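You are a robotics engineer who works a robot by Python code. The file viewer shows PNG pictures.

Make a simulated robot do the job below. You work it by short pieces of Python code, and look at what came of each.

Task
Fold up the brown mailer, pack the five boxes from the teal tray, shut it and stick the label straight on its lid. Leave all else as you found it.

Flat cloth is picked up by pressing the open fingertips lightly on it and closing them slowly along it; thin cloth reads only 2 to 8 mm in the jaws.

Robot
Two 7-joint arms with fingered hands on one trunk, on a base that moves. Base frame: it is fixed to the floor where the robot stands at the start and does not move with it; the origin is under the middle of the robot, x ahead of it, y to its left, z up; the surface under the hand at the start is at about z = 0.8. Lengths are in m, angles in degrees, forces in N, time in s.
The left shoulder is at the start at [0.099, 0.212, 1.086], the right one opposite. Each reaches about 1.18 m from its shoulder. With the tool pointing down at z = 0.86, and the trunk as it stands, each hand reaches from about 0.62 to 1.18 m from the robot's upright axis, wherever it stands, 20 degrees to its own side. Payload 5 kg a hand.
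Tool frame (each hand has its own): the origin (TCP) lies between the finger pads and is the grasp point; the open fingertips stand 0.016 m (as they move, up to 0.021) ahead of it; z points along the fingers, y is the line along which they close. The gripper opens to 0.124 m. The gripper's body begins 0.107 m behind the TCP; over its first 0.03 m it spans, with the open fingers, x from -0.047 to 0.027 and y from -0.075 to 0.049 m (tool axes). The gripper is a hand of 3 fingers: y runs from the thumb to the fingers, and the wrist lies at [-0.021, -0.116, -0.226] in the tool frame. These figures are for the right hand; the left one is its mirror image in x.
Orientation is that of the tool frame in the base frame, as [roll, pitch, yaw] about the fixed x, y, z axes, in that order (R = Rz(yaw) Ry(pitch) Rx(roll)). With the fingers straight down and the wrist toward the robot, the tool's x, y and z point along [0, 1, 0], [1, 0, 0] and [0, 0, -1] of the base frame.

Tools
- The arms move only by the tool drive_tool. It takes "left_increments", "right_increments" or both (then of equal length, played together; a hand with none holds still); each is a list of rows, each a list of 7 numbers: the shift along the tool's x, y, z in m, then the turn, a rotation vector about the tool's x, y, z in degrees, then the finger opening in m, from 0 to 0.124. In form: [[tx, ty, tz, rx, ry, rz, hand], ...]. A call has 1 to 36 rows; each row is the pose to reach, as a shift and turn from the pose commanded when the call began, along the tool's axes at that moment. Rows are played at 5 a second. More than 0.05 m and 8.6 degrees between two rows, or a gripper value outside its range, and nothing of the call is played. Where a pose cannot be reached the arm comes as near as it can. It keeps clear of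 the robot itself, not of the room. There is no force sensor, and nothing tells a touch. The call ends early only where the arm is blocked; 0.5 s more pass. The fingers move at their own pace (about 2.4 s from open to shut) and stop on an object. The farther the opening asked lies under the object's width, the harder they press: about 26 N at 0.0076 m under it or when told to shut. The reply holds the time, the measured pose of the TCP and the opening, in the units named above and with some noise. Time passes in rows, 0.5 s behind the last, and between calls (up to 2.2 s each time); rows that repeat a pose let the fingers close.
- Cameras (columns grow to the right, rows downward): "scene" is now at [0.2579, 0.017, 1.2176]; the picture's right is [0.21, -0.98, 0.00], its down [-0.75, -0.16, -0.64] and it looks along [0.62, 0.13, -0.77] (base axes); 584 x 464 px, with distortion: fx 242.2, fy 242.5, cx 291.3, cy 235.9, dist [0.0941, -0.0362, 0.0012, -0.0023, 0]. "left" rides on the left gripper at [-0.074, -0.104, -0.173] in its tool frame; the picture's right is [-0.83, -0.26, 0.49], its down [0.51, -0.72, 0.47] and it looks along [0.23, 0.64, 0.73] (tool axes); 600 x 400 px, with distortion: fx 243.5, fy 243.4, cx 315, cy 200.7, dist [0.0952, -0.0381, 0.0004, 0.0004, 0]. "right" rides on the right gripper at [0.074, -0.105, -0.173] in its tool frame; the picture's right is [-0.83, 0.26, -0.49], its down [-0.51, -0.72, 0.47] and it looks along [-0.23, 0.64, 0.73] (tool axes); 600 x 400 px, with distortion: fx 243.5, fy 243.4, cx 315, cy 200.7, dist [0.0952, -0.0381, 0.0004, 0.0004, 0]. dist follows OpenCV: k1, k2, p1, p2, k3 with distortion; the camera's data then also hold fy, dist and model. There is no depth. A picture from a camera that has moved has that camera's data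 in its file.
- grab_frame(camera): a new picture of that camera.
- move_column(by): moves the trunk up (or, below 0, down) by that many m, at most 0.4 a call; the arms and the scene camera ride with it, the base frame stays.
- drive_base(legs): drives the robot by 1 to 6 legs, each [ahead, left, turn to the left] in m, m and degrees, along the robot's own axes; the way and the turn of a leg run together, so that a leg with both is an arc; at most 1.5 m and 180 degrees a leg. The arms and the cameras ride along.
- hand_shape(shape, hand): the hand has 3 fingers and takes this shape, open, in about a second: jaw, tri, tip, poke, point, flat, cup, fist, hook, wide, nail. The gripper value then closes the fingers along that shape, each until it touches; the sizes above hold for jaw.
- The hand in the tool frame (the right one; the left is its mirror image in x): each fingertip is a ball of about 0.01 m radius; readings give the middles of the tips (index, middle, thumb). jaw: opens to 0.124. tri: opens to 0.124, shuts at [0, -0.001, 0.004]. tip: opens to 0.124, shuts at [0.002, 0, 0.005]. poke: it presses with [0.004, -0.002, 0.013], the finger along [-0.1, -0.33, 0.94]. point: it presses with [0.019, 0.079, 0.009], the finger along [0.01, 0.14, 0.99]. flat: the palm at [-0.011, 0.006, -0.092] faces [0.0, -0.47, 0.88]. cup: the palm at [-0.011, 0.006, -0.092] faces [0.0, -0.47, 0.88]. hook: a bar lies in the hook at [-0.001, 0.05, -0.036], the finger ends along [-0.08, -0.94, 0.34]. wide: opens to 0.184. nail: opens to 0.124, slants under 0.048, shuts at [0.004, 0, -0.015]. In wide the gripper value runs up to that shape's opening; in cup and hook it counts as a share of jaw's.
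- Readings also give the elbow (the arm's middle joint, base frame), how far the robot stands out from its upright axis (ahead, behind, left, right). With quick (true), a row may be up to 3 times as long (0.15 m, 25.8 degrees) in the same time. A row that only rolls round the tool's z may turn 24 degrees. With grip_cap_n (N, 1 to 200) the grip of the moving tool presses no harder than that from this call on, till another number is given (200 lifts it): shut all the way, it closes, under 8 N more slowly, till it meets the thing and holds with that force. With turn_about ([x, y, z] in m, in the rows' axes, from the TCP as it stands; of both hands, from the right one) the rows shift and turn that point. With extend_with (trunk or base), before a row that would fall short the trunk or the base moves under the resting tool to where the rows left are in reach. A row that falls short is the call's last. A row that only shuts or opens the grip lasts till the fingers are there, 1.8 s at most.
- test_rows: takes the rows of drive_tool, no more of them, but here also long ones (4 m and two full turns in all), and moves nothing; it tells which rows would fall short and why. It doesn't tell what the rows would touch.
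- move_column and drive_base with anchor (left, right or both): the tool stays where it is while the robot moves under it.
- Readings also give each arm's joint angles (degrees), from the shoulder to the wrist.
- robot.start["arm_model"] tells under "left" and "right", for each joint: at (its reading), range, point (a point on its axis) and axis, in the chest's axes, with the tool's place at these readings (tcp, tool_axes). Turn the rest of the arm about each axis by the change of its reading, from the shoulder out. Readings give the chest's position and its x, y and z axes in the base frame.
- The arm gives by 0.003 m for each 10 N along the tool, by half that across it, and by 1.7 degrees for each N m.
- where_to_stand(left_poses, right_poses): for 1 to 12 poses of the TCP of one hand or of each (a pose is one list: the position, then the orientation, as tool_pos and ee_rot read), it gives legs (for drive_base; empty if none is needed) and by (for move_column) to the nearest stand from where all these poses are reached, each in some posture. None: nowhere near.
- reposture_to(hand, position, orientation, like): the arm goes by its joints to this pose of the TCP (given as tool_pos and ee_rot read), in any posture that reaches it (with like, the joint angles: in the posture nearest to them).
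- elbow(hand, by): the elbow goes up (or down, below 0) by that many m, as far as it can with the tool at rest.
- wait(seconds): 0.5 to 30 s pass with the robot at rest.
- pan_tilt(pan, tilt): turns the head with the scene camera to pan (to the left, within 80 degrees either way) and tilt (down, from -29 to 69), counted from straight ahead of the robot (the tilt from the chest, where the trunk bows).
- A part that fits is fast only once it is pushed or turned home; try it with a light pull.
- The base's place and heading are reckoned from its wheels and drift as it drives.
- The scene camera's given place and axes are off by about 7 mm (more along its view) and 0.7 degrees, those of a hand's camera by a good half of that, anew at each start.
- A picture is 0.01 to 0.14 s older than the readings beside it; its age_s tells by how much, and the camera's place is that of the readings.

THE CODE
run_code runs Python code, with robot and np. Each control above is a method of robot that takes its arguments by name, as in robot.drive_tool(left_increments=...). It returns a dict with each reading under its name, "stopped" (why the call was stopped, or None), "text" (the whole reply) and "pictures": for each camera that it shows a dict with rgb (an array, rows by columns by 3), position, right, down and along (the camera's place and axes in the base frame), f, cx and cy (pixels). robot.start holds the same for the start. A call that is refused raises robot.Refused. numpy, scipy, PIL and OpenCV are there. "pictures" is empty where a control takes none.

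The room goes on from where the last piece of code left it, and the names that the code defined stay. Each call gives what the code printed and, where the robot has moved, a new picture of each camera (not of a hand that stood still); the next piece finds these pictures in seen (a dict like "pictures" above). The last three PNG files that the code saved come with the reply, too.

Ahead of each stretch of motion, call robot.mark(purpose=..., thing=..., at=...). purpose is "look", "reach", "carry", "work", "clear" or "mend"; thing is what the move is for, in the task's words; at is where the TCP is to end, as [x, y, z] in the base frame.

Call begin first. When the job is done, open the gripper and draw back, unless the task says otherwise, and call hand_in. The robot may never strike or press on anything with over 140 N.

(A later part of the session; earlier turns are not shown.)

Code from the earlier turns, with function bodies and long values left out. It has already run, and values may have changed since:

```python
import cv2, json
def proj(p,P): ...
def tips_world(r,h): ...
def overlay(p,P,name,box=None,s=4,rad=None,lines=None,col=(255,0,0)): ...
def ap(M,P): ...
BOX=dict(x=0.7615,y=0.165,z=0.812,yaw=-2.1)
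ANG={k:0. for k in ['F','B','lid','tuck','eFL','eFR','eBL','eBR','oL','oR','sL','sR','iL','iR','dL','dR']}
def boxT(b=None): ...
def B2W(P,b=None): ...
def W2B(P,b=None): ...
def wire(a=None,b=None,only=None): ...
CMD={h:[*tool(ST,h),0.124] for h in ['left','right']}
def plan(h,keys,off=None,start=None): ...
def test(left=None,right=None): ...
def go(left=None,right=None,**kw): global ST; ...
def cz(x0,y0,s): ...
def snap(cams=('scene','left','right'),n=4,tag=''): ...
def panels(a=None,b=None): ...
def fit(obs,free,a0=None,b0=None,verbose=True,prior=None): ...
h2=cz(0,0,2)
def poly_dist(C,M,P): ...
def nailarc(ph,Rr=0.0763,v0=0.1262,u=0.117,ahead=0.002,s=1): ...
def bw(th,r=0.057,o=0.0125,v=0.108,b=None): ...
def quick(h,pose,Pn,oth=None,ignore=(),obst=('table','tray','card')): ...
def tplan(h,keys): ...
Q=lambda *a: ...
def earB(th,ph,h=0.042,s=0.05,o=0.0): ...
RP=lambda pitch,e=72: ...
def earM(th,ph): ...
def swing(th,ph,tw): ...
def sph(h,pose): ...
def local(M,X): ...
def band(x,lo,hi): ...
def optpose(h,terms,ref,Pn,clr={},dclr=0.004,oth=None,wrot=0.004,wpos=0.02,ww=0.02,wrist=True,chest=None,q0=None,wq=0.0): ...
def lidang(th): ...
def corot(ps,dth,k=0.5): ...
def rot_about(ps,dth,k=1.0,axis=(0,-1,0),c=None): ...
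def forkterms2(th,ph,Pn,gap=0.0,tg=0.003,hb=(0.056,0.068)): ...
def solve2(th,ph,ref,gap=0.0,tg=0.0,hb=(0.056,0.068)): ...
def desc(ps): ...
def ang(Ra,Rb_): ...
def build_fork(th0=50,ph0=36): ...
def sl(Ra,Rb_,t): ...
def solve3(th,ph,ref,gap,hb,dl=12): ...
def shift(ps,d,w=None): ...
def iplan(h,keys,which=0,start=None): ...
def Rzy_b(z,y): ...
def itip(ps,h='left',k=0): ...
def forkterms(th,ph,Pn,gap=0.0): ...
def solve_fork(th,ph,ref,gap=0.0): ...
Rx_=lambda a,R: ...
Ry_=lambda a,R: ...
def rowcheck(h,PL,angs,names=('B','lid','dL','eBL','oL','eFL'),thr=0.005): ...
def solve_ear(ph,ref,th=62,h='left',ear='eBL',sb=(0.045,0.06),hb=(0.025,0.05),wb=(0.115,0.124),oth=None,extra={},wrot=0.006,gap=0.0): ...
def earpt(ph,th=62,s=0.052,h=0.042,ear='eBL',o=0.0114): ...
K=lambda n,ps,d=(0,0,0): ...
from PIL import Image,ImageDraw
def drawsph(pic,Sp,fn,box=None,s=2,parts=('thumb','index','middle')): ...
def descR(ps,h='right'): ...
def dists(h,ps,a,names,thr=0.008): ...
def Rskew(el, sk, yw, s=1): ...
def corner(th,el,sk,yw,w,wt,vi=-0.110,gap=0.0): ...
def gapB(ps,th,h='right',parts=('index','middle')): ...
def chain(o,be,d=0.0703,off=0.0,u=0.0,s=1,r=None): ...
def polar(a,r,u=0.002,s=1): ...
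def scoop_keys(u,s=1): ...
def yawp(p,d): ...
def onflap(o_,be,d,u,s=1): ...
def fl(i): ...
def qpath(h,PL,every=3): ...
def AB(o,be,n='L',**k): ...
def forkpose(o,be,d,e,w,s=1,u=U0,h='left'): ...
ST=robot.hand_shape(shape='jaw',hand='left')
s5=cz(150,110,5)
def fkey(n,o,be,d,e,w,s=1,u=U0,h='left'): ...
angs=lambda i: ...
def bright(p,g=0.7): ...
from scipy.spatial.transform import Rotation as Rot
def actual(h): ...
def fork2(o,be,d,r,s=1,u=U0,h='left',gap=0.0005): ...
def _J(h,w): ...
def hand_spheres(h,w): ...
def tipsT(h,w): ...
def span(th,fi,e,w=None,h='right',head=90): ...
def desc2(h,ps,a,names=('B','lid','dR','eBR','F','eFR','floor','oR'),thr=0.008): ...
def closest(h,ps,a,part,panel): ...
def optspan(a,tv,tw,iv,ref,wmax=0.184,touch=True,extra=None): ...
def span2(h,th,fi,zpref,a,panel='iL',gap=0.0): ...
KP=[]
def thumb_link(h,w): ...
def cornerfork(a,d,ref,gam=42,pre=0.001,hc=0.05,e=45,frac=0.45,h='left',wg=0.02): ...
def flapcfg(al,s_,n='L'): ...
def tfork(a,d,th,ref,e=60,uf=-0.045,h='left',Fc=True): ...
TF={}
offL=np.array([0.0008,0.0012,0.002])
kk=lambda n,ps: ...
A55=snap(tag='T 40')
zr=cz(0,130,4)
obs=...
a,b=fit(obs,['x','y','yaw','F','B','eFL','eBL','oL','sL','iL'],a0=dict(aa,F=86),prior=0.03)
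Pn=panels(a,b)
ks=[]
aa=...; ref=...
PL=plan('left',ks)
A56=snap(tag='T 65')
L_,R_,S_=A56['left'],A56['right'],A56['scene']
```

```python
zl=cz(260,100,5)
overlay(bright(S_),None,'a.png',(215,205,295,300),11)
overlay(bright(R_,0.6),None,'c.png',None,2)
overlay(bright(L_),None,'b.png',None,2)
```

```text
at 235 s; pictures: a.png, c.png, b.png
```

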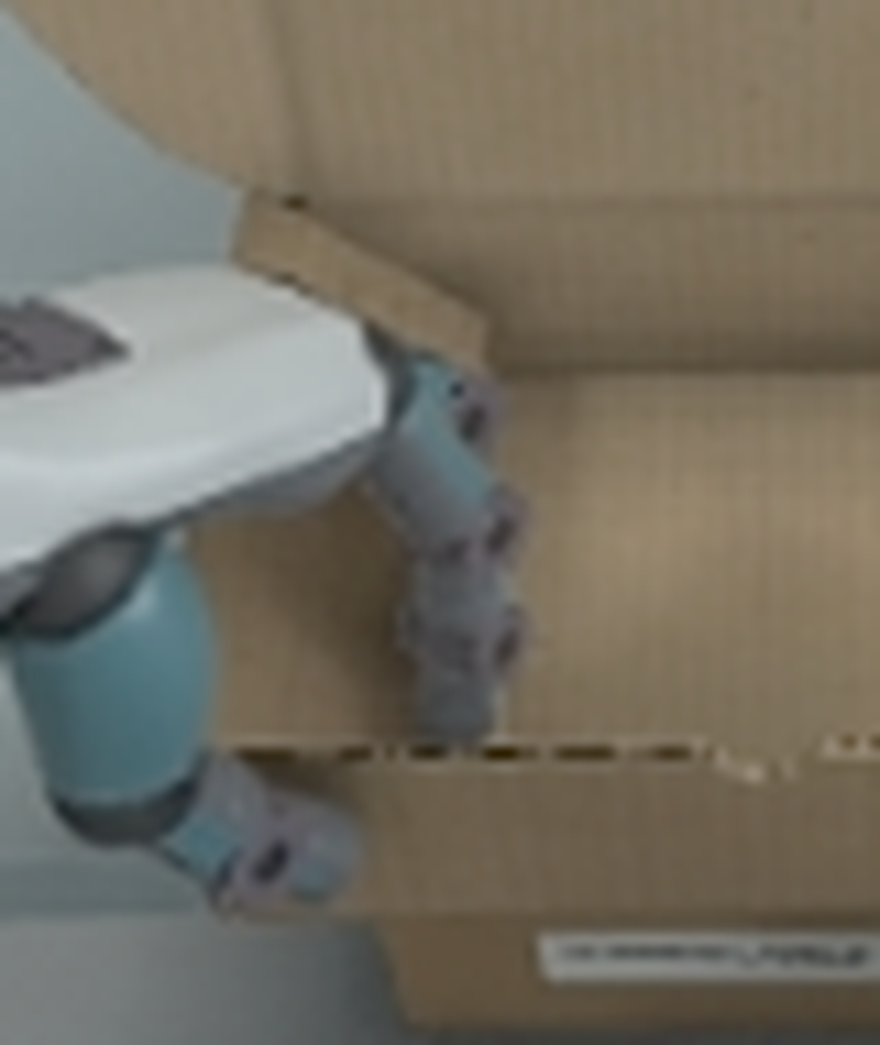

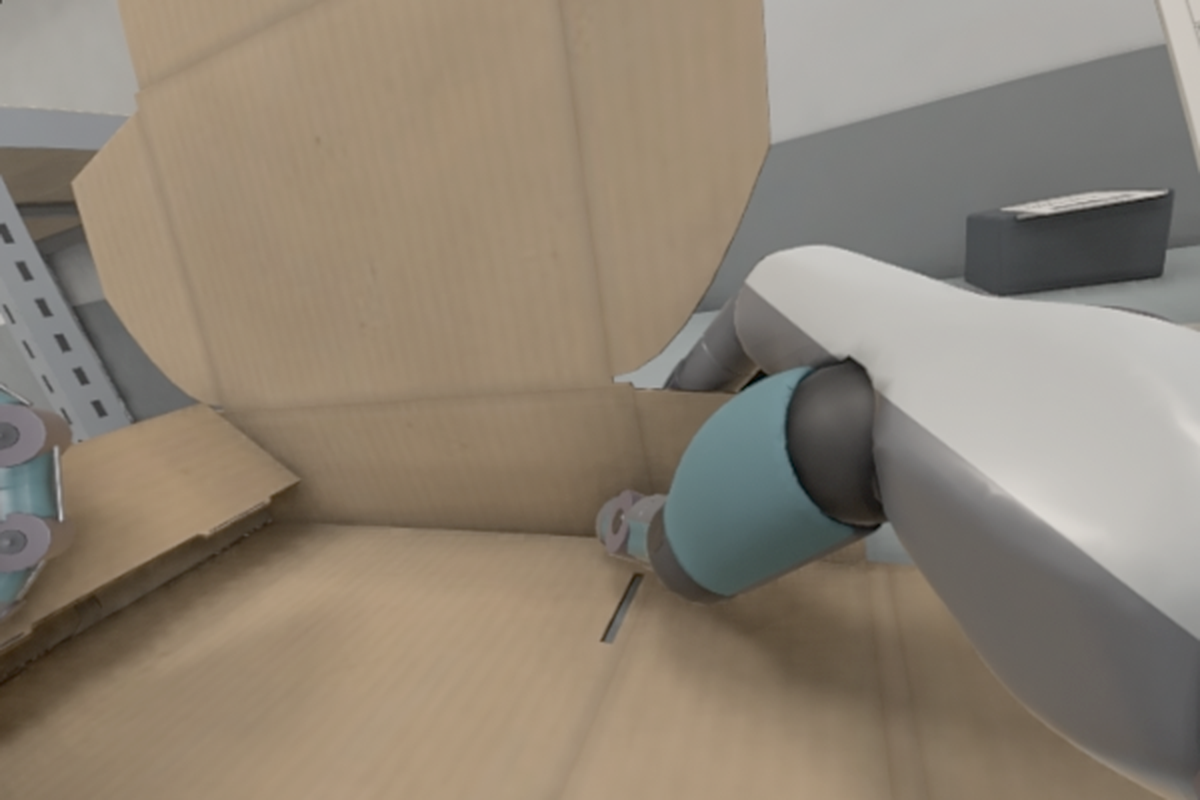

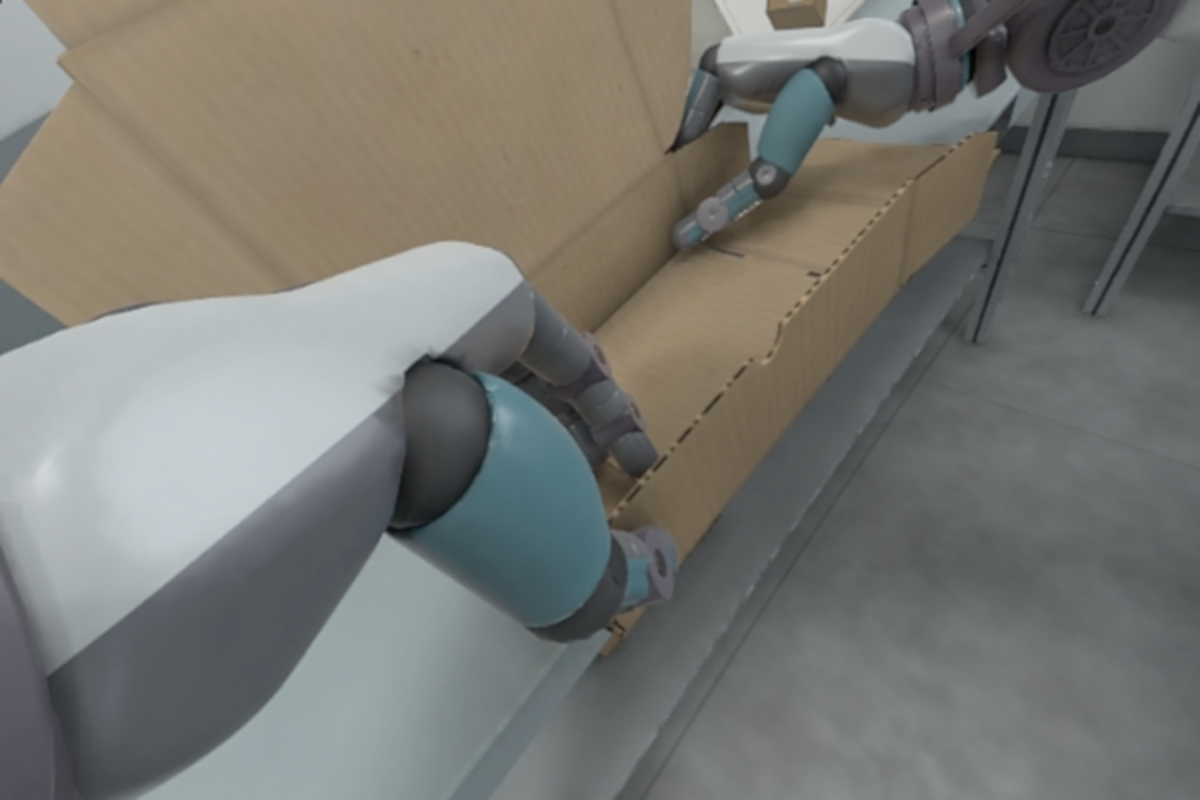

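```python
zs=cz(215,205,11)
obs=[(L_,'F',(-.1548,-.1262,-.0014),h2(912,180)),(L_,'eFR',(-.137,-.2025,-.0014),h2(997,134)),(L_,'B',(.1548,-.1262,-.0014),h2(674,151)),(L_,'floor',(.0265,-.1225,0),h2(744,255)),(L_,'lid',(.315,.118,0),h2(58,62)),
(L_,'F',((-.1548,.1262,-.0014),(-.1548,-.1262,-.0014)),h2(625,500)),(L_,'F',((-.1548,.1262,-.0014),(-.1548,-.1262,-.0014)),h2(715,402)),
(R_,'floor',(.0818,.126,0),h2(272,521)),(R_,'B',(.1548,-.1262,0),h2(634,386)),(R_,'floor',(.0265,-.12,0),h2(599,641)),(R_,'lid',(.315,.118,0),h2(135,94)),(R_,'dL',(.286,.181,0),h2(71,182)),
(R_,'iL',(.0757,.2793,-.0028),zr(600,438)),(R_,'iL',(.031,.2822,-.0028),zr(414,550)),(R_,'iL',(.079,.209,-.0028),zr(405,288)),(R_,'iL',(-.031,.2822,-.0028),zr(50,745)),
(S_,'F',((-.1548,.1262,-.0014),(-.1548,-.1262,-.0014)),zs(560,752)),(S_,'F',(-.1548,-.1262,-.0014),s5(945,810)),(S_,'dR',(.286,-.181,0),s5(1035,350)),(S_,'dL',(.286,.181,0),s5(294,361)),(S_,'oL',(.083,.202,-.0028),zs(245,190)),(S_,'iL',(.0757,.2793,-.0028),zs(484,318)),(S_,'floor',(-.0265,-.1225,0),s5(895,790))]
a,b=fit(obs,['x','y','yaw','F','B','lid','oL','sL','iL'],a0=dict(F=89,B=86,oL=86,sL=30,iL=105),prior=0.03)
print(W2B(tips_world(ST,'left'),b).round(4)); print(W2B(tips_world(ST,'right'),b).round(4))
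Pn=panels(a,b)
for n in('eFL','eBL','sL'):
    M,P=Pn[n]; print(n,W2B(ap(M,P),b).round(4).tolist()[:6])
print((ap(np.linalg.inv(Pn['iL'][0]),tips_world(ST,'left'))).round(4)); print((ap(np.linalg.inv(Pn['F'][0]),tips_world(ST,'left'))).round(4))
b_old=dict(BOX); BOX.update({k:float(b[k]) for k in('x','y','yaw')}); Bm=boxT()[:3,:3]
print(dists('left',actual('left'),a,['F','oL','sL','iL'],0.02))
overlay(bright(R_,0.6),None,'c.png',(0,130,200,400),4,lines=wire(a,b))
```

```text
{'x': (np.float64(0.7022), np.float64(0.5)), 'y': (np.float64(0.1748), np.float64(0.5)), 'yaw': (np.float64(0.3348), np.float64(0.2)), 'F': (np.float64(90.6), np.float64(0.7)), 'B': (np.float64(90.7), np.float64(1.4)), 'lid': (np.float64(-9.2), np.float64(2.2)), 'oL': (np.float64(86.1), np.float64(1.8)), 'sL': (np.float64(22.4), np.float64(14.9)), 'iL': (np.float64(112.7), np.float64(14.3))}
res [2.4 3.  1.2 0.6 2.3 1.4 0.5 1.2 1.6 0.4 3.1 7.  1.  2.  0.7 1.  0.5 2.  0.4 0.6 0.7 0.6 0.5]
[[-0.0598  0.0711  0.0552]
 [-0.0331  0.0798  0.0491]
 [-0.0911  0.1005  0.0514]]
[[ 0.0888 -0.1106  0.0246]
 [ 0.0892 -0.1236  0.0098]
 [ 0.071  -0.1135  0.0145]]
eFL [[-0.0819, 0.1248, 0.002], [-0.0093, 0.1191, 0.0013], [-0.0058, 0.1189, 0.005], [-0.0053, 0.1189, 0.053], [-0.0306, 0.1209, 0.066], [-0.0812, 0.1248, 0.0698]]
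eBL [[0.0817, 0.1248, 0.002], [0.009, 0.1269, 0.0012], [0.0054, 0.127, 0.0049], [0.0049, 0.127, 0.0529], [0.0302, 0.1263, 0.0659], [0.0809, 0.1248, 0.0698]]
sL [[-0.079, 0.1327, 0.071], [-0.079, 0.1305, 0.0776], [0.079, 0.1305, 0.0776], [0.079, 0.1327, 0.071]]
[[-0.0598  0.2697 -0.0242]
 [-0.0331  0.2672 -0.0138]
 [-0.0911  0.2501 -0.002 ]]
[[-0.1386  0.0711  0.02  ]
 [-0.1327  0.0798  0.0468]
 [-0.1345  0.1005 -0.0112]]
{'in-F': 18, 'in-iL': 12, 'mi-iL': -5, 'th-F': 6, 'th-oL': 15, 'th-sL': 16, 'th-iL': 11}
at 235 s; pictures: c.png
```

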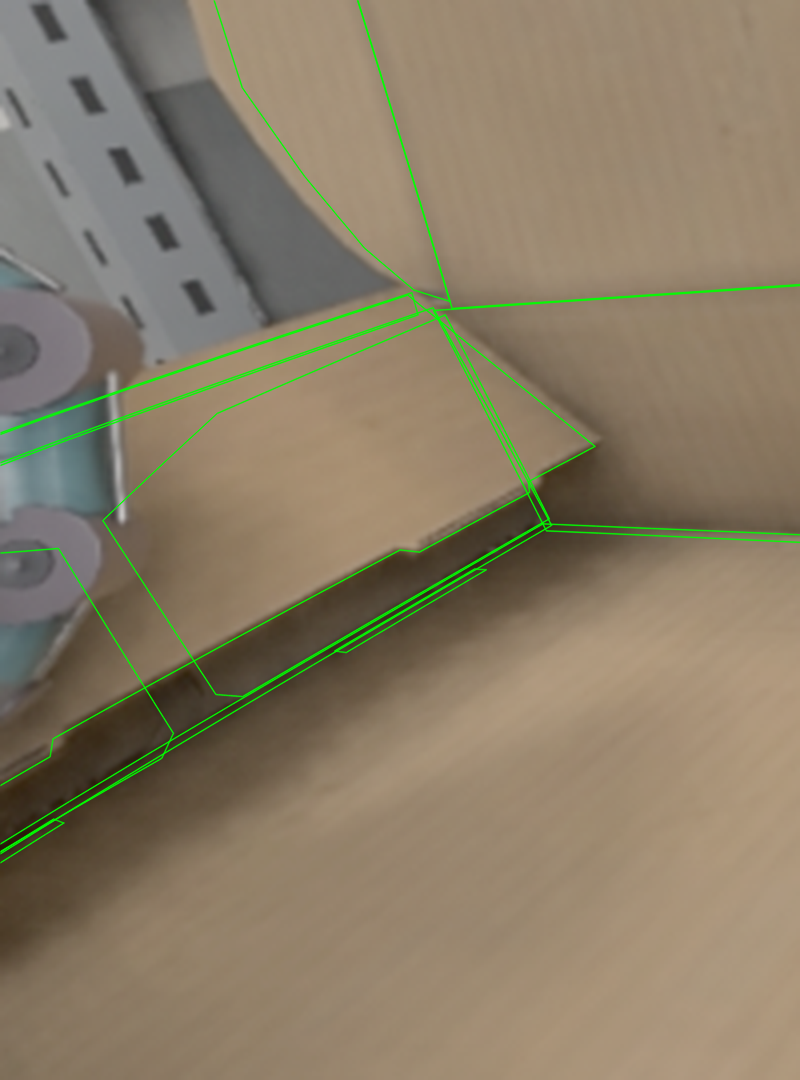

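```python
print(ST['left_fingertips'],ST['left_width'])
def sph_real(h):
    p,R,w=actual(h); T=np.array(ST[h+'_fingertips']); out={}
    for k,t in zip(('index','middle','thumb'),T):
        wk=float(np.clip((abs(t[1])-0.010)*2,0,0.124)); out[k]=sph(h,[p,R,wk])[k]
    out['palm']=sph(h,[p,R,w])['palm']; return out
Sr=sph_real('left'); Pn=panels(a)
for k,v in Sr.items():
    for n in('F','oL','sL','iL'):
        d=poly_dist(v[:,:3],*Pn[n])-v[:,3]; i=d.argmin()
        if d[i]<0.015: print(k,n,round(d[i]*1e3,1),i,len(v),W2B(v[i,:3]).round(3))
im=overlay(bright(S_),None,None,(205,205,295,300),11,lines=wire(a))
for v in Sr['thumb']:
    uv=(proj(S_,v[:3])[0]-[205,205]+.5)*11; r=v[3]/np.linalg.norm(v[:3]-np.array(S_['position']))*242*11
    cv2.circle(im,tuple(uv.round().astype(int)),int(r),(255,0,0),1)
Image.fromarray(im).save('a.png')
print(robot.start['arm_model']['left'])
```

```text
[[-0.0095, 0.0214, 0.0019], [0.0131, 0.0392, 0.0035], [-0.0009, -0.0208, 0.0015]] 0.0402
index F 10.6 14 15 [-0.059  0.072  0.052]
index iL 8.5 14 15 [-0.059  0.072  0.052]
middle iL -1.9 15 16 [-0.032  0.082  0.047]
thumb F -2.0 18 19 [-0.091  0.101  0.049]
thumb oL 13.4 13 19 [-0.102  0.114  0.08 ]
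thumb sL 13.6 13 19 [-0.102  0.114  0.08 ]
thumb iL 2.4 18 19 [-0.091  0.101  0.049]
{'at': [62.15, 53.88, 9.72, 130.31, 59.69, -109.48, 28.31], 'range': [[-66.0, 170.0], [-23.0, 147.0], [-147.0, 147.0], [2.0, 144.0], [-164.0, 164.0], [-115.0, 115.0], [-172.0, 172.0]], 'point': [[0.02, 0.1279, 0.0], [0.02, 0.2117, 0.0], [0.0948, 0.3277, -0.0395], [0.2815, 0.6018, -0.0981], [0.2927, 0.5631, 0.042], [0.2692, 0.4289, 0.3096], [0.3219, 0.4289, 0.2937]], 'axis': [[0.0, -1.0, 0.0], [0.4671, 0.0, 0.8842], [-0.5212, -0.8078, 0.2753], [0.7829, -0.581, -0.2227], [0.078, 0.4467, -0.8913], [-0.1379, -0.8806, -0.4534], [-0.9569, 0.0002, 0.2905]], 'slides': [False, False, False, False, False, False, False], 'tcp': [0.4957, 0.4075, 0.1957], 'tool_axes': [[0.0002, 1.0, -0.0003], [0.8078, 0.0001, 0.5894], [0.5894, -0.0004, -0.8078]], '_ax': array([[ 0.    , -1.    ,  0.    ],
       [ 0.4671,  0.    ,  0.8842],
       [-0.5212, -0.8078,  0.2753],
       [ 0.7829, -0.581 , -0.2227],
       [ 0.078 ,  0.4467, -0.8913],
       [-0.1379, -0.8806, -0.4534],
       [-0.9569,  0.0002,  0.2905]]), '_pt': array([[ 0.02  ,  0.1279,  0.    ],
       [ 0.02  ,  0.2117,  0.    ],
       [ 0.0948,  0.3277, -0.0395],
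       [ 0.2815,  0.6018, -0.0981],
       [ 0.2927,  0.5631,  0.042 ],
       [ 0.2692,  0.4289,  0.3096],
       [ 0.3219,  0.4289,  0.2937]]), '_R': array([[ 0.0002,  0.8078,  0.5894],
       [ 1.    ,  0.0001, -0.0004],
       [-0.0003,  0.5894, -0.8078]])}
at 235 s; pictures: a.png
```

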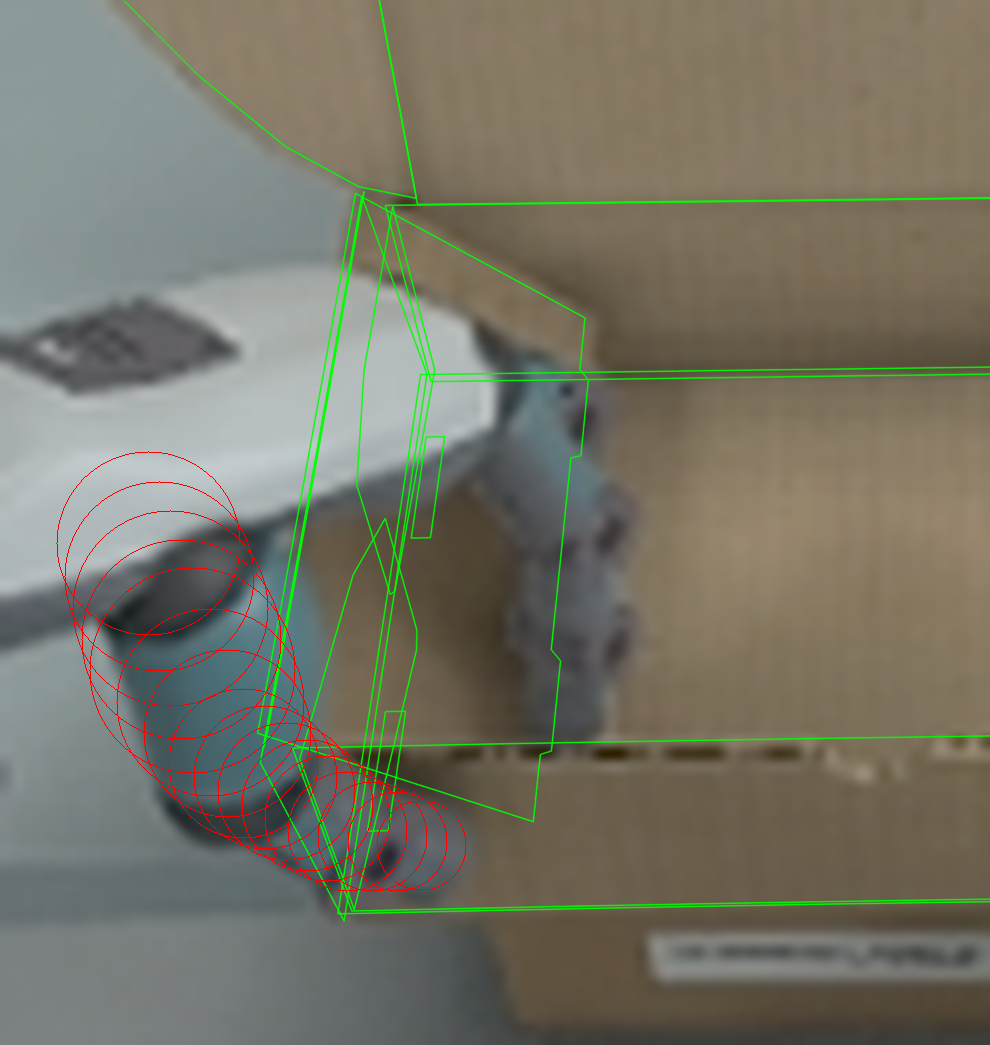

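```python
ANG.update({k:float(a[k]) for k in('F','B','lid','oL','sL','iL')})
def span3(h,th,um,d,pen,zpref,a=None,panel='iL',s=1):
    """thumb tip at th; middle fingertip on the inner wall at (um,d), pen into it"""
    M=panels(a)[panel][0]; fi=W2B(ap(M,[um,s*(0.209+d),-0.0028-0.0103+pen])); th=np.array(th,float)
    ws=np.linspace(0,0.124,125); sep=[np.linalg.norm(tipsT(h,x)[1]-tipsT(h,x)[2]) for x in ws]; w=float(np.interp(np.linalg.norm(fi-th),sep,ws))
    T=tipsT(h,w); dT=T[1]-T[2]; dd=fi-th
    R=Bm@Rot.align_vectors([dd/np.linalg.norm(dd),zpref],[dT/np.linalg.norm(dT),[0,0,1]],weights=[1e4,1])[0].as_matrix()
    return [B2W(th)-R@T[2],R,w]
print('now z',(Bm.T@CMD['left'][1][:,2]).round(2),'y',(Bm.T@CMD['left'][1][:,1]).round(2))
ks=[]
for n,th,um,d,z in [(3,(-0.104,0.116,0.047),-0.032,0.054,(-0.08,-0.15,-1)),(3,(-0.099,0.143,0.048),-0.031,0.051,(-0.05,-0.1,-1)),(2,(-0.078,0.152,0.049),-0.027,0.050,(0,-0.05,-1)),(4,(-0.032,0.148,0.050),-0.016,0.050,(0,0,-1))]:
    ps=span3('left',th,um,d,0.006,np.array(z)/np.linalg.norm(z)); ks.append(kk(n,ps)); print((Bm.T@ps[1][:,1]).round(2),end=''); desc2('left',ps,{},('F','oL','sL','iL','lid','dL','floor'),0.012)
PL=plan('left',ks); rowcheck('left',PL,lambda i:{},names=('F','oL','sL','iL'),thr=0.004); test(PL)
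```

```text
now z [-0.11 -0.21 -0.97] y [ 0.86 -0.52  0.02]
[ 0.83 -0.55  0.04]  w 0.056 [[-0.045, 0.067, 0.051], [-0.032, 0.087, 0.047], [-0.104, 0.116, 0.047]] {'in-iL': 10, 'mi-iL': -6, 'th-F': 11}
[ 0.66 -0.75  0.04]  w 0.065 [[-0.049, 0.074, 0.052], [-0.031, 0.09, 0.049], [-0.099, 0.143, 0.048]] {'in-iL': 7, 'mi-iL': -6, 'th-oL': 7}
[ 0.47 -0.88  0.02]  w 0.058 [[-0.049, 0.079, 0.05], [-0.027, 0.09, 0.049], [-0.078, 0.152, 0.049]] {'in-iL': 2, 'mi-iL': -6, 'th-oL': 8, 'th-sL': 10}
[-0.   -1.    0.01]  w 0.037 [[-0.041, 0.09, 0.05], [-0.016, 0.09, 0.049], [-0.032, 0.148, 0.05]] {'in-iL': -6, 'mi-iL': -6, 'th-oL': 4, 'th-sL': 8}
0 {} th [-0.101  0.11   0.042] ix [-0.052  0.07   0.045] {'in-iL': 4, 'mi-iL': -10}
1 {} th [-0.103  0.112  0.044] ix [-0.048  0.068  0.047] {'mi-iL': -9}
2 {} th [-0.105  0.115  0.045] ix [-0.046  0.066  0.049] {'mi-iL': -6}
3 {} th [-0.105  0.121  0.045] ix [-0.046  0.067  0.049] {'mi-iL': -6}
4 {} th [-0.103  0.132  0.046] ix [-0.047  0.07   0.05 ] {'mi-iL': -6}
5 {} th [-0.1    0.142  0.046] ix [-0.05   0.072  0.05 ] {'mi-iL': -6}
6 {} th [-0.091  0.148  0.046] ix [-0.051  0.075  0.049] {'in-iL': 4, 'mi-iL': -6}
7 {} th [-0.079  0.151  0.047] ix [-0.049  0.078  0.048] {'in-iL': 2, 'mi-iL': -6}
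8 {} th [-0.068  0.152  0.047] ix [-0.048  0.079  0.048] {'in-iL': 0, 'mi-iL': -6}
9 {} th [-0.056  0.151  0.048] ix [-0.047  0.082  0.048] {'in-iL': -1, 'mi-iL': -6}
10 {} th [-0.044  0.15   0.048] ix [-0.045  0.085  0.048] {'in-iL': -4, 'mi-iL': -6}
11 {} th [-0.033  0.147  0.048] ix [-0.041  0.089  0.048] {'in-iL': -6, 'mi-iL': -6, 'th-oL': 2}
left 12 rows, max step [0.007 7.31 ]
every row is in reach
left fingertips at the last pose, as now bent (base frame): [[0.661, 0.272, 0.854], [0.683, 0.253, 0.853], [0.669, 0.314, 0.854]]
at 235 s; pictures: scene
```

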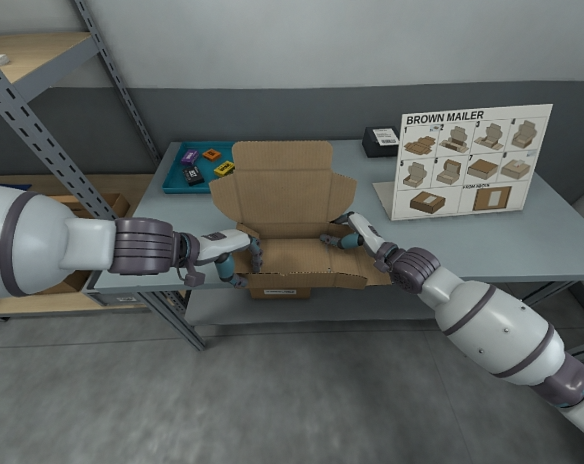

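```python
ks[0]=(4,)+ks[0][1:]; ks[1]=(4,)+ks[1][1:]
PL=plan('left',ks)
go(PL)
A57=snap(tag='thumb round')
L_,R_,S_=A57['left'],A57['right'],A57['scene']
overlay(bright(R_,0.6),None,'c.png',None,2,lines=wire())
overlay(bright(L_),tips_world(ST,'left'),'b.png',None,2,0.01,lines=wire())
overlay(S_,None,'a.png',(150,110,430,300),5,lines=wire())
print(W2B(tips_world(ST,'left')).round(3),ST['left_fingertips'])
```

```text
left pos [0.6682 0.295  0.8555] err mm [-0.5  2.6  0.6] rot err [0.  0.2 1. ] w 0.0518 jaw q [ 124.   57. -118.  118.  109.  -38.  -44.] elb [0.46 0.75 1.25]
right pos [0.7833 0.0564 0.8207] err mm [ 1.9 -0.6  3.4] rot err [ 0.5  0.2 -0.5] w 0.0034 jaw q [ 37.  47. -34. 113.  35. -13.  54.] elb [ 0.26 -0.39  0.9 ]
t 238.2 stopped None
["left joints allow a turn about the tool's z of: [160.0, -20.0]"]
[[-0.039  0.087  0.049]
 [-0.018  0.086  0.048]
 [-0.039  0.158  0.048]] [[-0.0066, 0.0328, 0.0043], [0.0151, 0.0345, 0.0046], [-0.0048, -0.0376, 0.0046]]
at 238 s; pictures: scene, left, c.png, b.png, a.png
```

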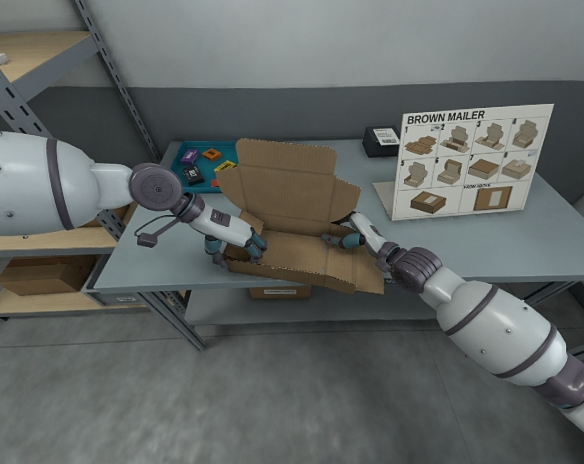

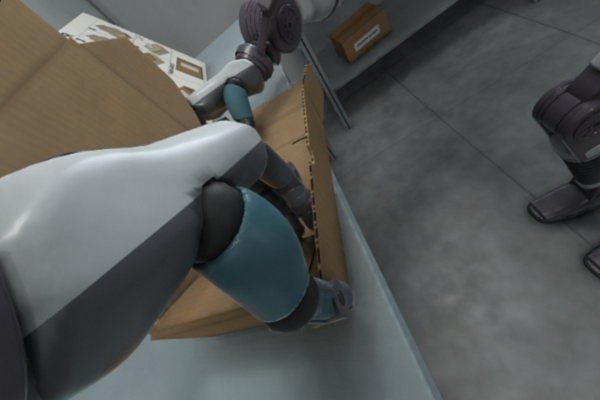

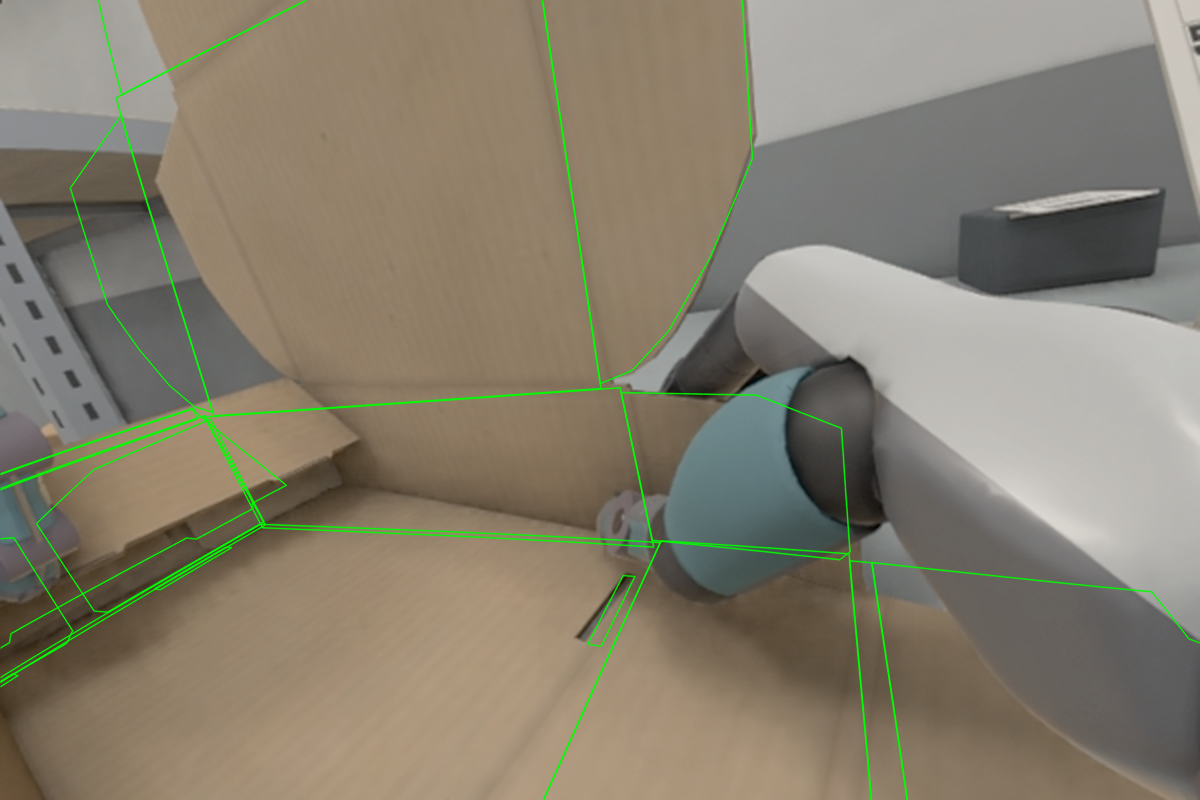

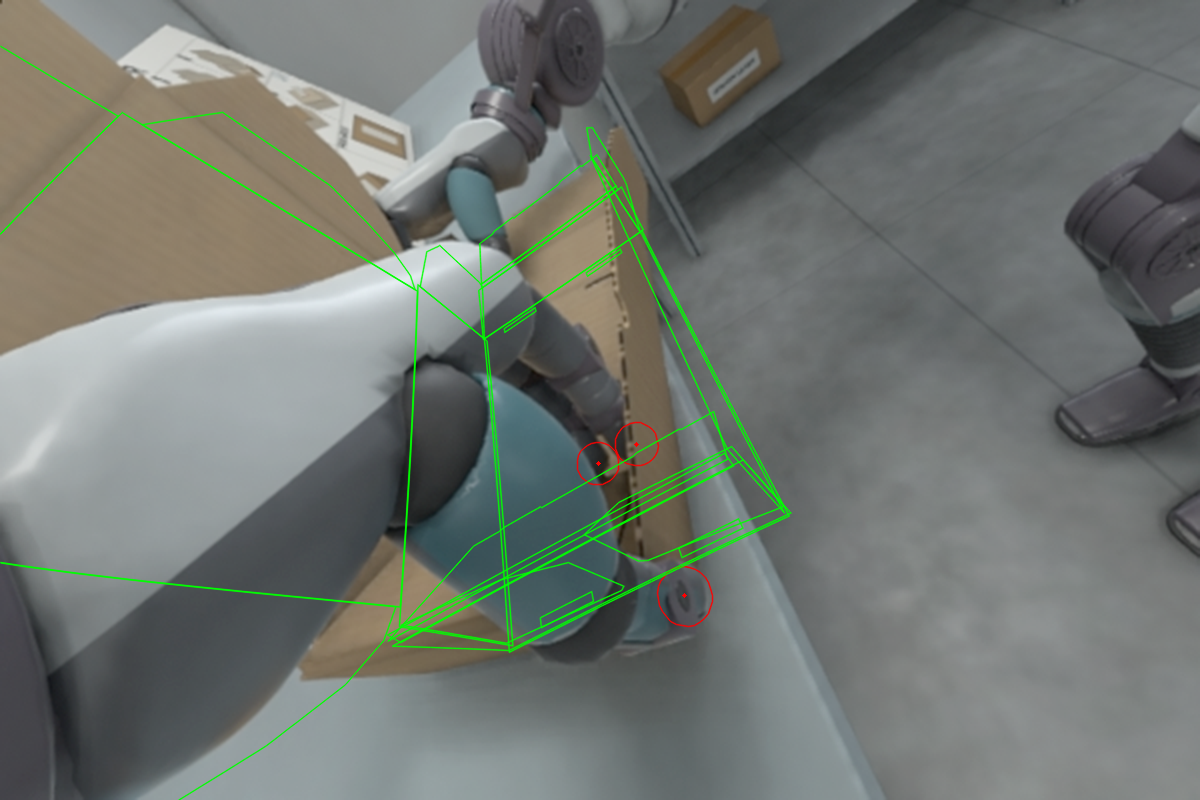

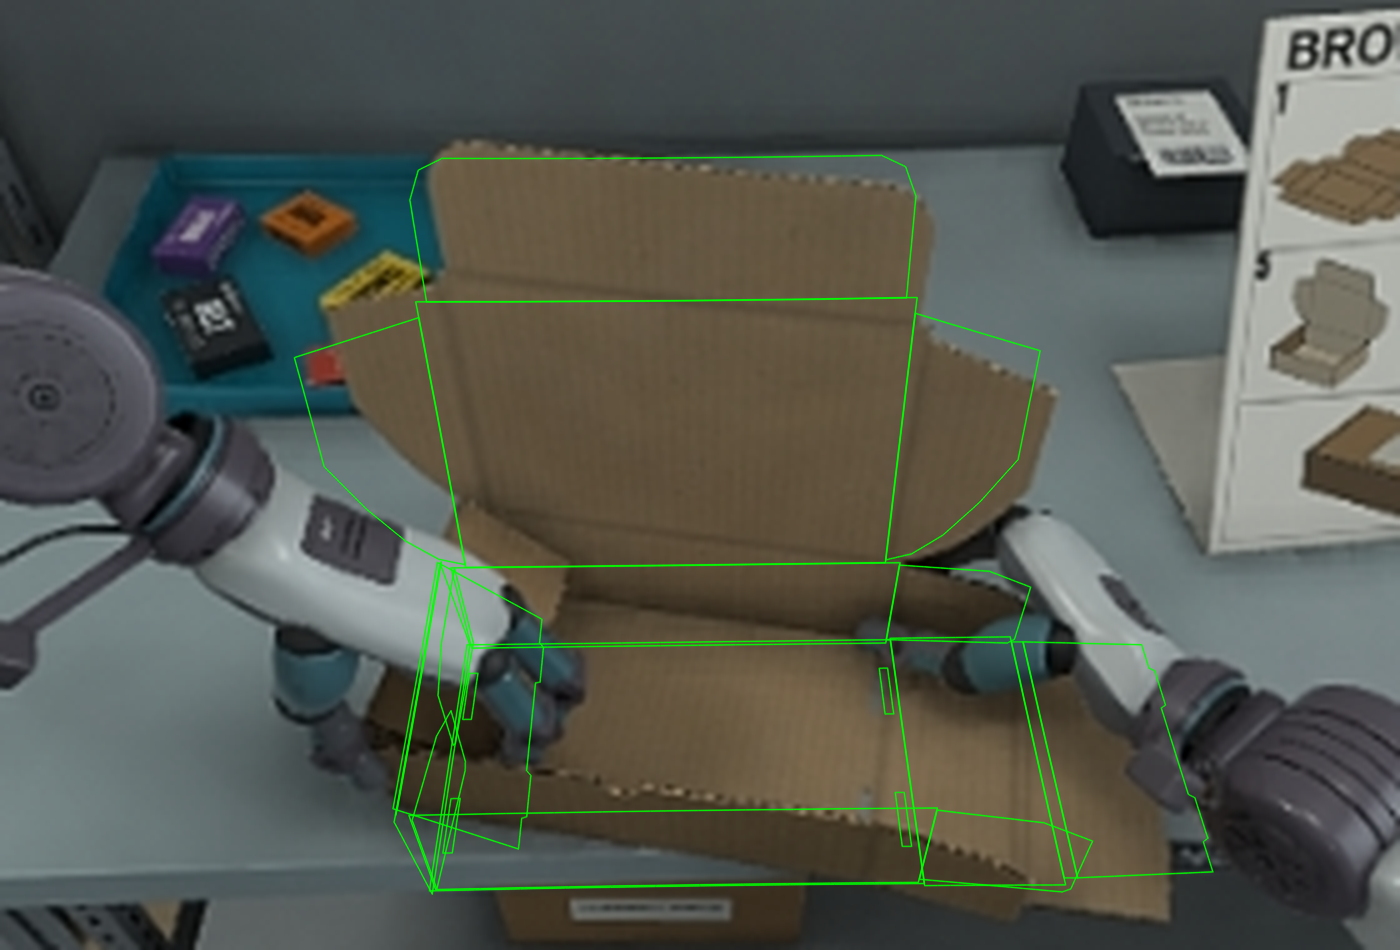

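```python
overlay(bright(R_,0.6),None,'c.png',(0,160,220,400),5)
overlay(bright(L_),None,'b.png',(130,150,400,350),5)
overlay(bright(S_),None,'a.png',(200,200,290,290),12)
```

```text
at 238 s; pictures: c.png, b.png, a.png
```

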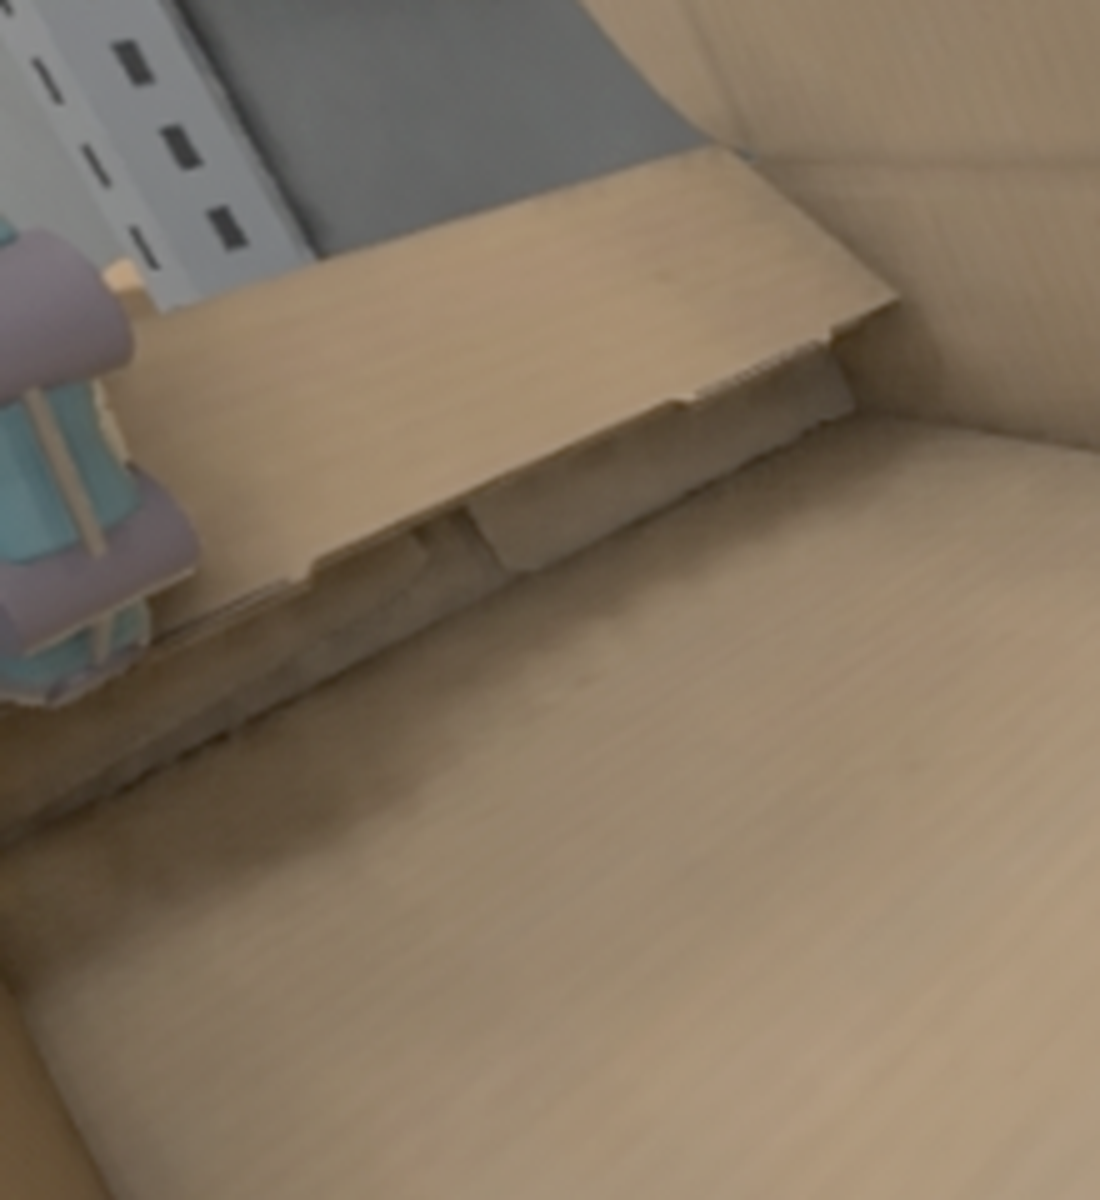

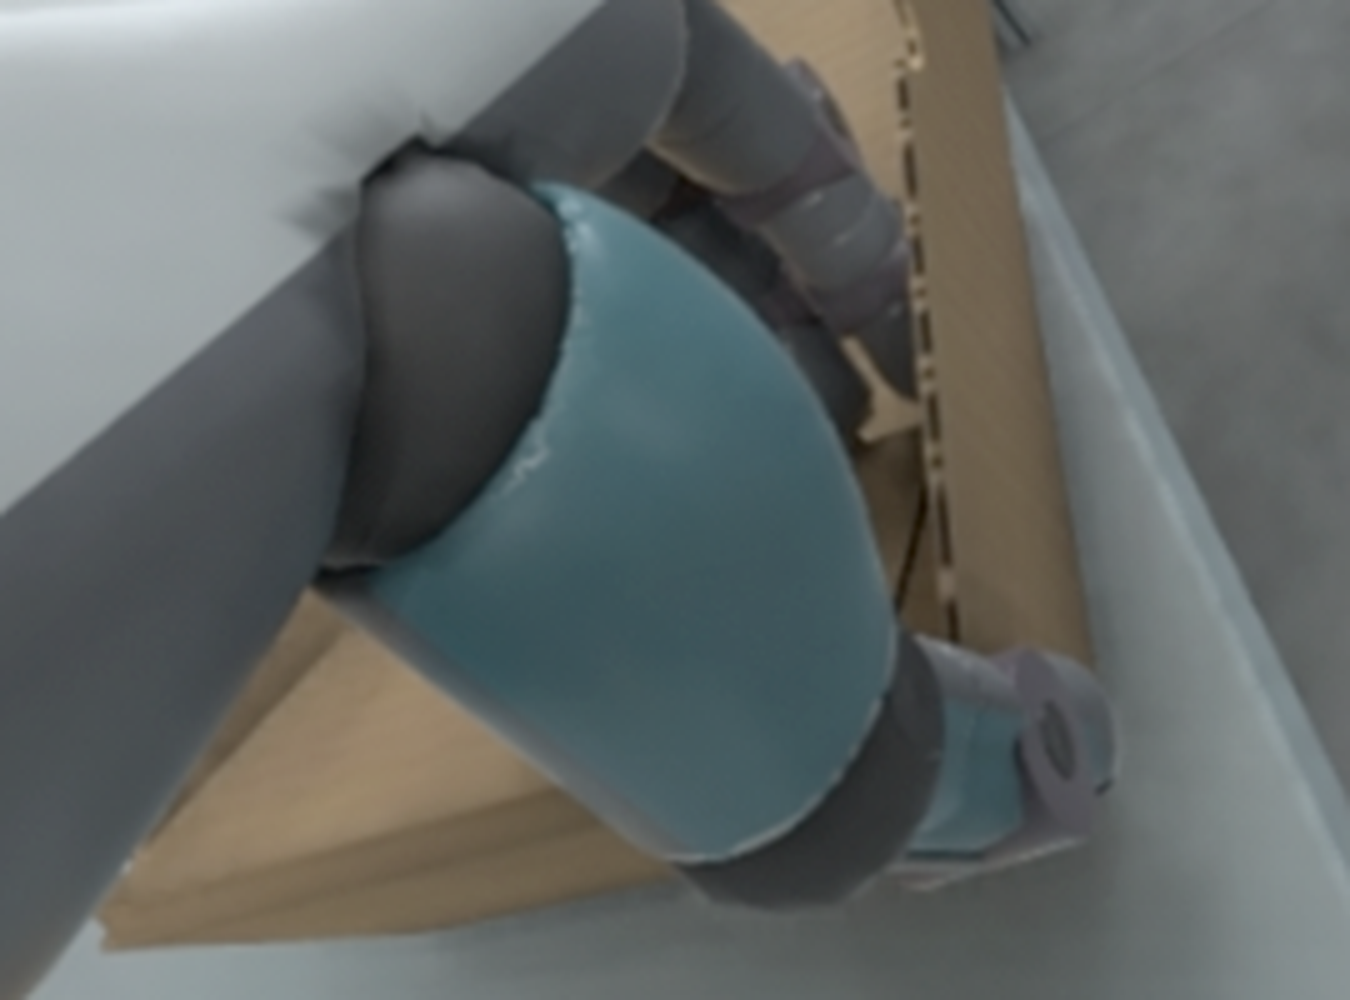

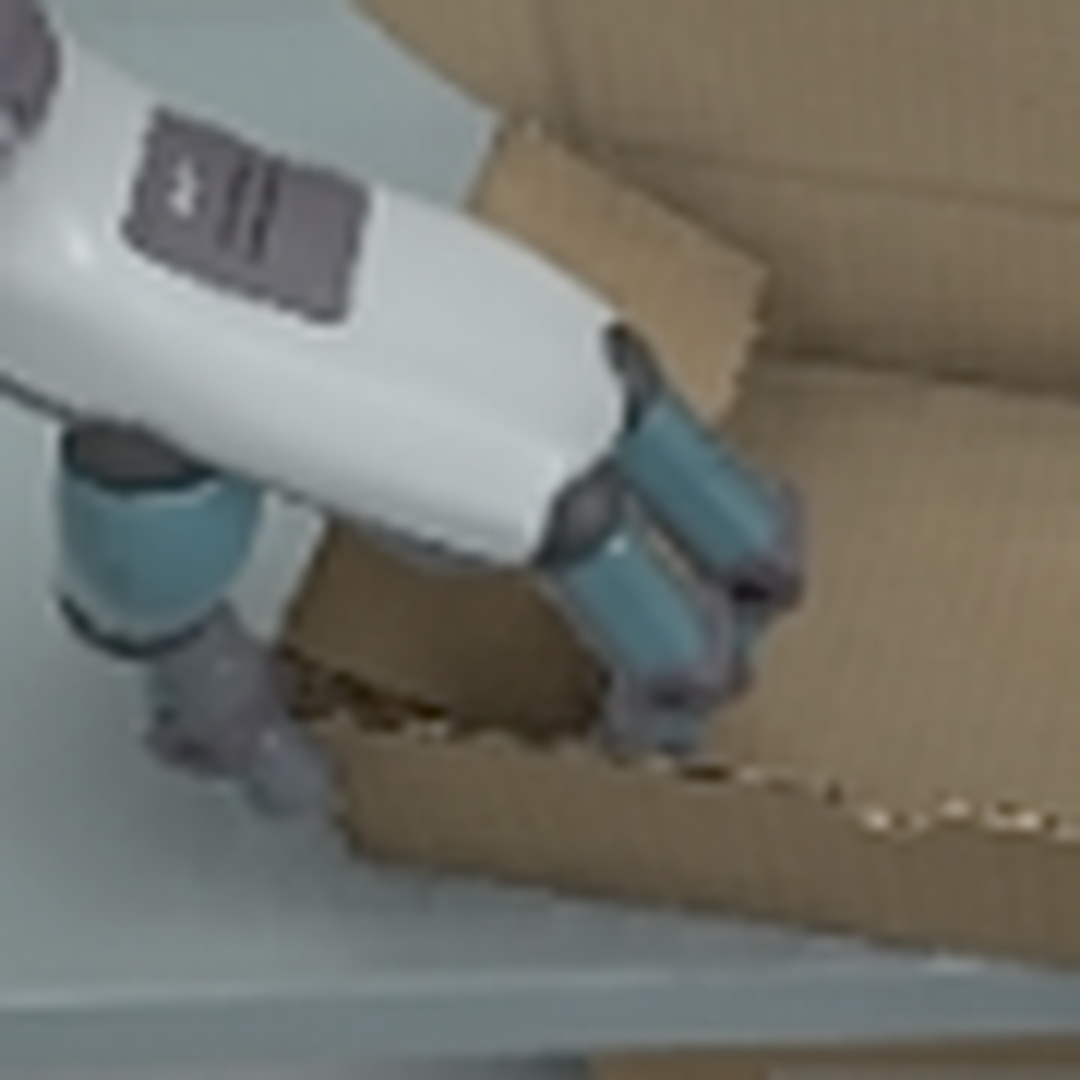

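```python
zr=cz(0,160,5); zl=cz(130,150,5); zs=cz(200,200,12)
obs=[(L_,'oL',(.083,.202,-.0028),zl(100,951)),(L_,'iL',(.079,.209,-.0028),zl(93,914)),(L_,'floor',(-.0265,-.1225,0),h2(586,280)),
(L_,'F',((-.1548,.1262,-.0014),(-.1548,-.1262,-.0014)),zl(950,610)),(L_,'F',((-.1548,.1262,-.0014),(-.1548,-.1262,-.0014)),zl(908,160)),(L_,'F',((-.0818,.1262,-.0028),(-.0818,-.1262,-.0028)),zl(1078,560)),
(R_,'floor',(.0818,.126,0),zr(856,410)),(R_,'floor',(.0265,-.12,0),h2(575,638)),(R_,'lid',(.315,.118,0),h2(174,95)),(R_,'dL',(.286,.181,0),h2(155,180)),
(R_,'iL',(.0757,.2793,-.0028),zr(899,296)),(R_,'iL',(.031,.2822,-.0028),zr(690,401)),(R_,'iL',(.079,.209,-.0028),zr(722,147)),(R_,'iL',(-.031,.2822,-.0028),zr(300,583)),(R_,'eBL',(.089,.2025,0),zr(505,568)),(R_,'eFL',(-.089,.2025,0),zr(430,552)),(R_,'floor',(-.0265,.1225,0),zr(228,735)),
(S_,'F',((-.1548,.1262,-.0014),(-.1548,-.1262,-.0014)),zs(700,772)),(S_,'F',(-.1548,.1262,-.0014),zs(320,722)),(S_,'F',(-.0818,.1262,-.0028),zs(360,855)),(S_,'dR',(.286,-.181,0),s5(1057,390)),(S_,'dL',(.286,.181,0),s5(327,305)),(S_,'iL',(.0757,.2793,-.0028),zs(768,272)),(S_,'floor',(-.0265,-.1225,0),s5(867,790)),(S_,'iR',(-.0757,-.2793,0),s5(1171,919))]
a,b=fit(obs,['x','y','yaw','F','B','lid','eFL','eBL','oL','sL','iL'],a0=dict(F=82,oL=84),b0=dict(BOX,yaw=-12,x=0.725,y=0.19),prior=0.03)
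print(W2B(tips_world(ST,'left'),b).round(4)); print(W2B(tips_world(ST,'right'),b).round(4))
Pn=panels(a,b)
for n in('eFL','eBL','sL'):
    M,P=Pn[n]; print(n,W2B(ap(M,P),b).round(4).tolist()[:6])
print((ap(np.linalg.inv(Pn['iL'][0]),tips_world(ST,'left'))).round(4))
BOX.update({k:float(b[k]) for k in('x','y','yaw')}); Bm=boxT()[:3,:3]; ANG.update({k:float(a[k]) for k in('F','B','lid','eFL','eBL','oL','sL','iL')})
Sr=sph_real('left')
for k,v in Sr.items():
    for n in('F','oL','sL','iL'):
        d=poly_dist(v[:,:3],*Pn[n])-v[:,3]; i=d.argmin()
        if d[i]<0.012: print(k,n,round(d[i]*1e3,1),i,len(v),W2B(v[i,:3]).round(3))
overlay(bright(R_,0.6),None,'c.png',(0,160,220,400),5,lines=wire())
overlay(bright(S_),None,'a.png',(200,200,290,290),12,lines=wire())
```

```text
{'x': (np.float64(0.728), np.float64(0.5)), 'y': (np.float64(0.1836), np.float64(0.7)), 'yaw': (np.float64(-10.8062), np.float64(0.2)), 'F': (np.float64(85.1), np.float64(0.7)), 'B': (np.float64(94.4), np.float64(4.0)), 'lid': (np.float64(-5.3), np.float64(5.8)), 'eFL': (np.float64(87.4), np.float64(2.5)), 'eBL': (np.float64(79.4), np.float64(11.6)), 'oL': (np.float64(84.3), np.float64(0.8)), 'sL': (np.float64(26.8), np.float64(8.4)), 'iL': (np.float64(103.9), np.float64(8.5))}
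res [ 4.   1.5  3.8  0.5  0.4  2.   1.7  0.8  0.7  1.7  1.3  1.4  1.3  0.9  0.3  2.3 25.6  1.2  2.7  1.4  0.5  0.7  1.2  0.7  0.1]
[[-0.0792  0.0647  0.0487]
 [-0.0576  0.0676  0.0484]
 [-0.0922  0.1339  0.0479]]
[[ 0.0869 -0.1064  0.0227]
 [ 0.0898 -0.1207  0.0093]
 [ 0.0705 -0.1133  0.0137]]
eFL [[-0.082, 0.1248, 0.002], [-0.0096, 0.1281, 0.0081], [-0.0064, 0.1282, 0.0122], [-0.0105, 0.1282, 0.0601], [-0.0369, 0.1271, 0.0706], [-0.0878, 0.1248, 0.0696]]
eBL [[0.0813, 0.1248, 0.002], [0.0099, 0.1382, -0.0035], [0.0062, 0.1388, 0.0], [0.0025, 0.1388, 0.0479], [0.0266, 0.1341, 0.0625], [0.0761, 0.1248, 0.0696]]
sL [[-0.079, 0.135, 0.0707], [-0.079, 0.1324, 0.0773], [0.079, 0.1324, 0.0773], [0.079, 0.135, 0.0707]]
[[-0.0792  0.2822 -0.0172]
 [-0.0576  0.28   -0.0153]
 [-0.0922  0.226   0.0231]]
index F -6.0 14 15 [-0.081  0.064  0.048]
index iL 5.1 14 15 [-0.081  0.064  0.048]
middle iL 2.1 15 16 [-0.057  0.068  0.048]
thumb F -2.8 18 19 [-0.088  0.135  0.049]
thumb oL -7.2 18 19 [-0.088  0.135  0.049]
thumb sL -0.4 16 19 [-0.09   0.141  0.065]
thumb iL 1.7 14 19 [-0.091  0.144  0.074]
at 238 s; pictures: c.png, a.png
```

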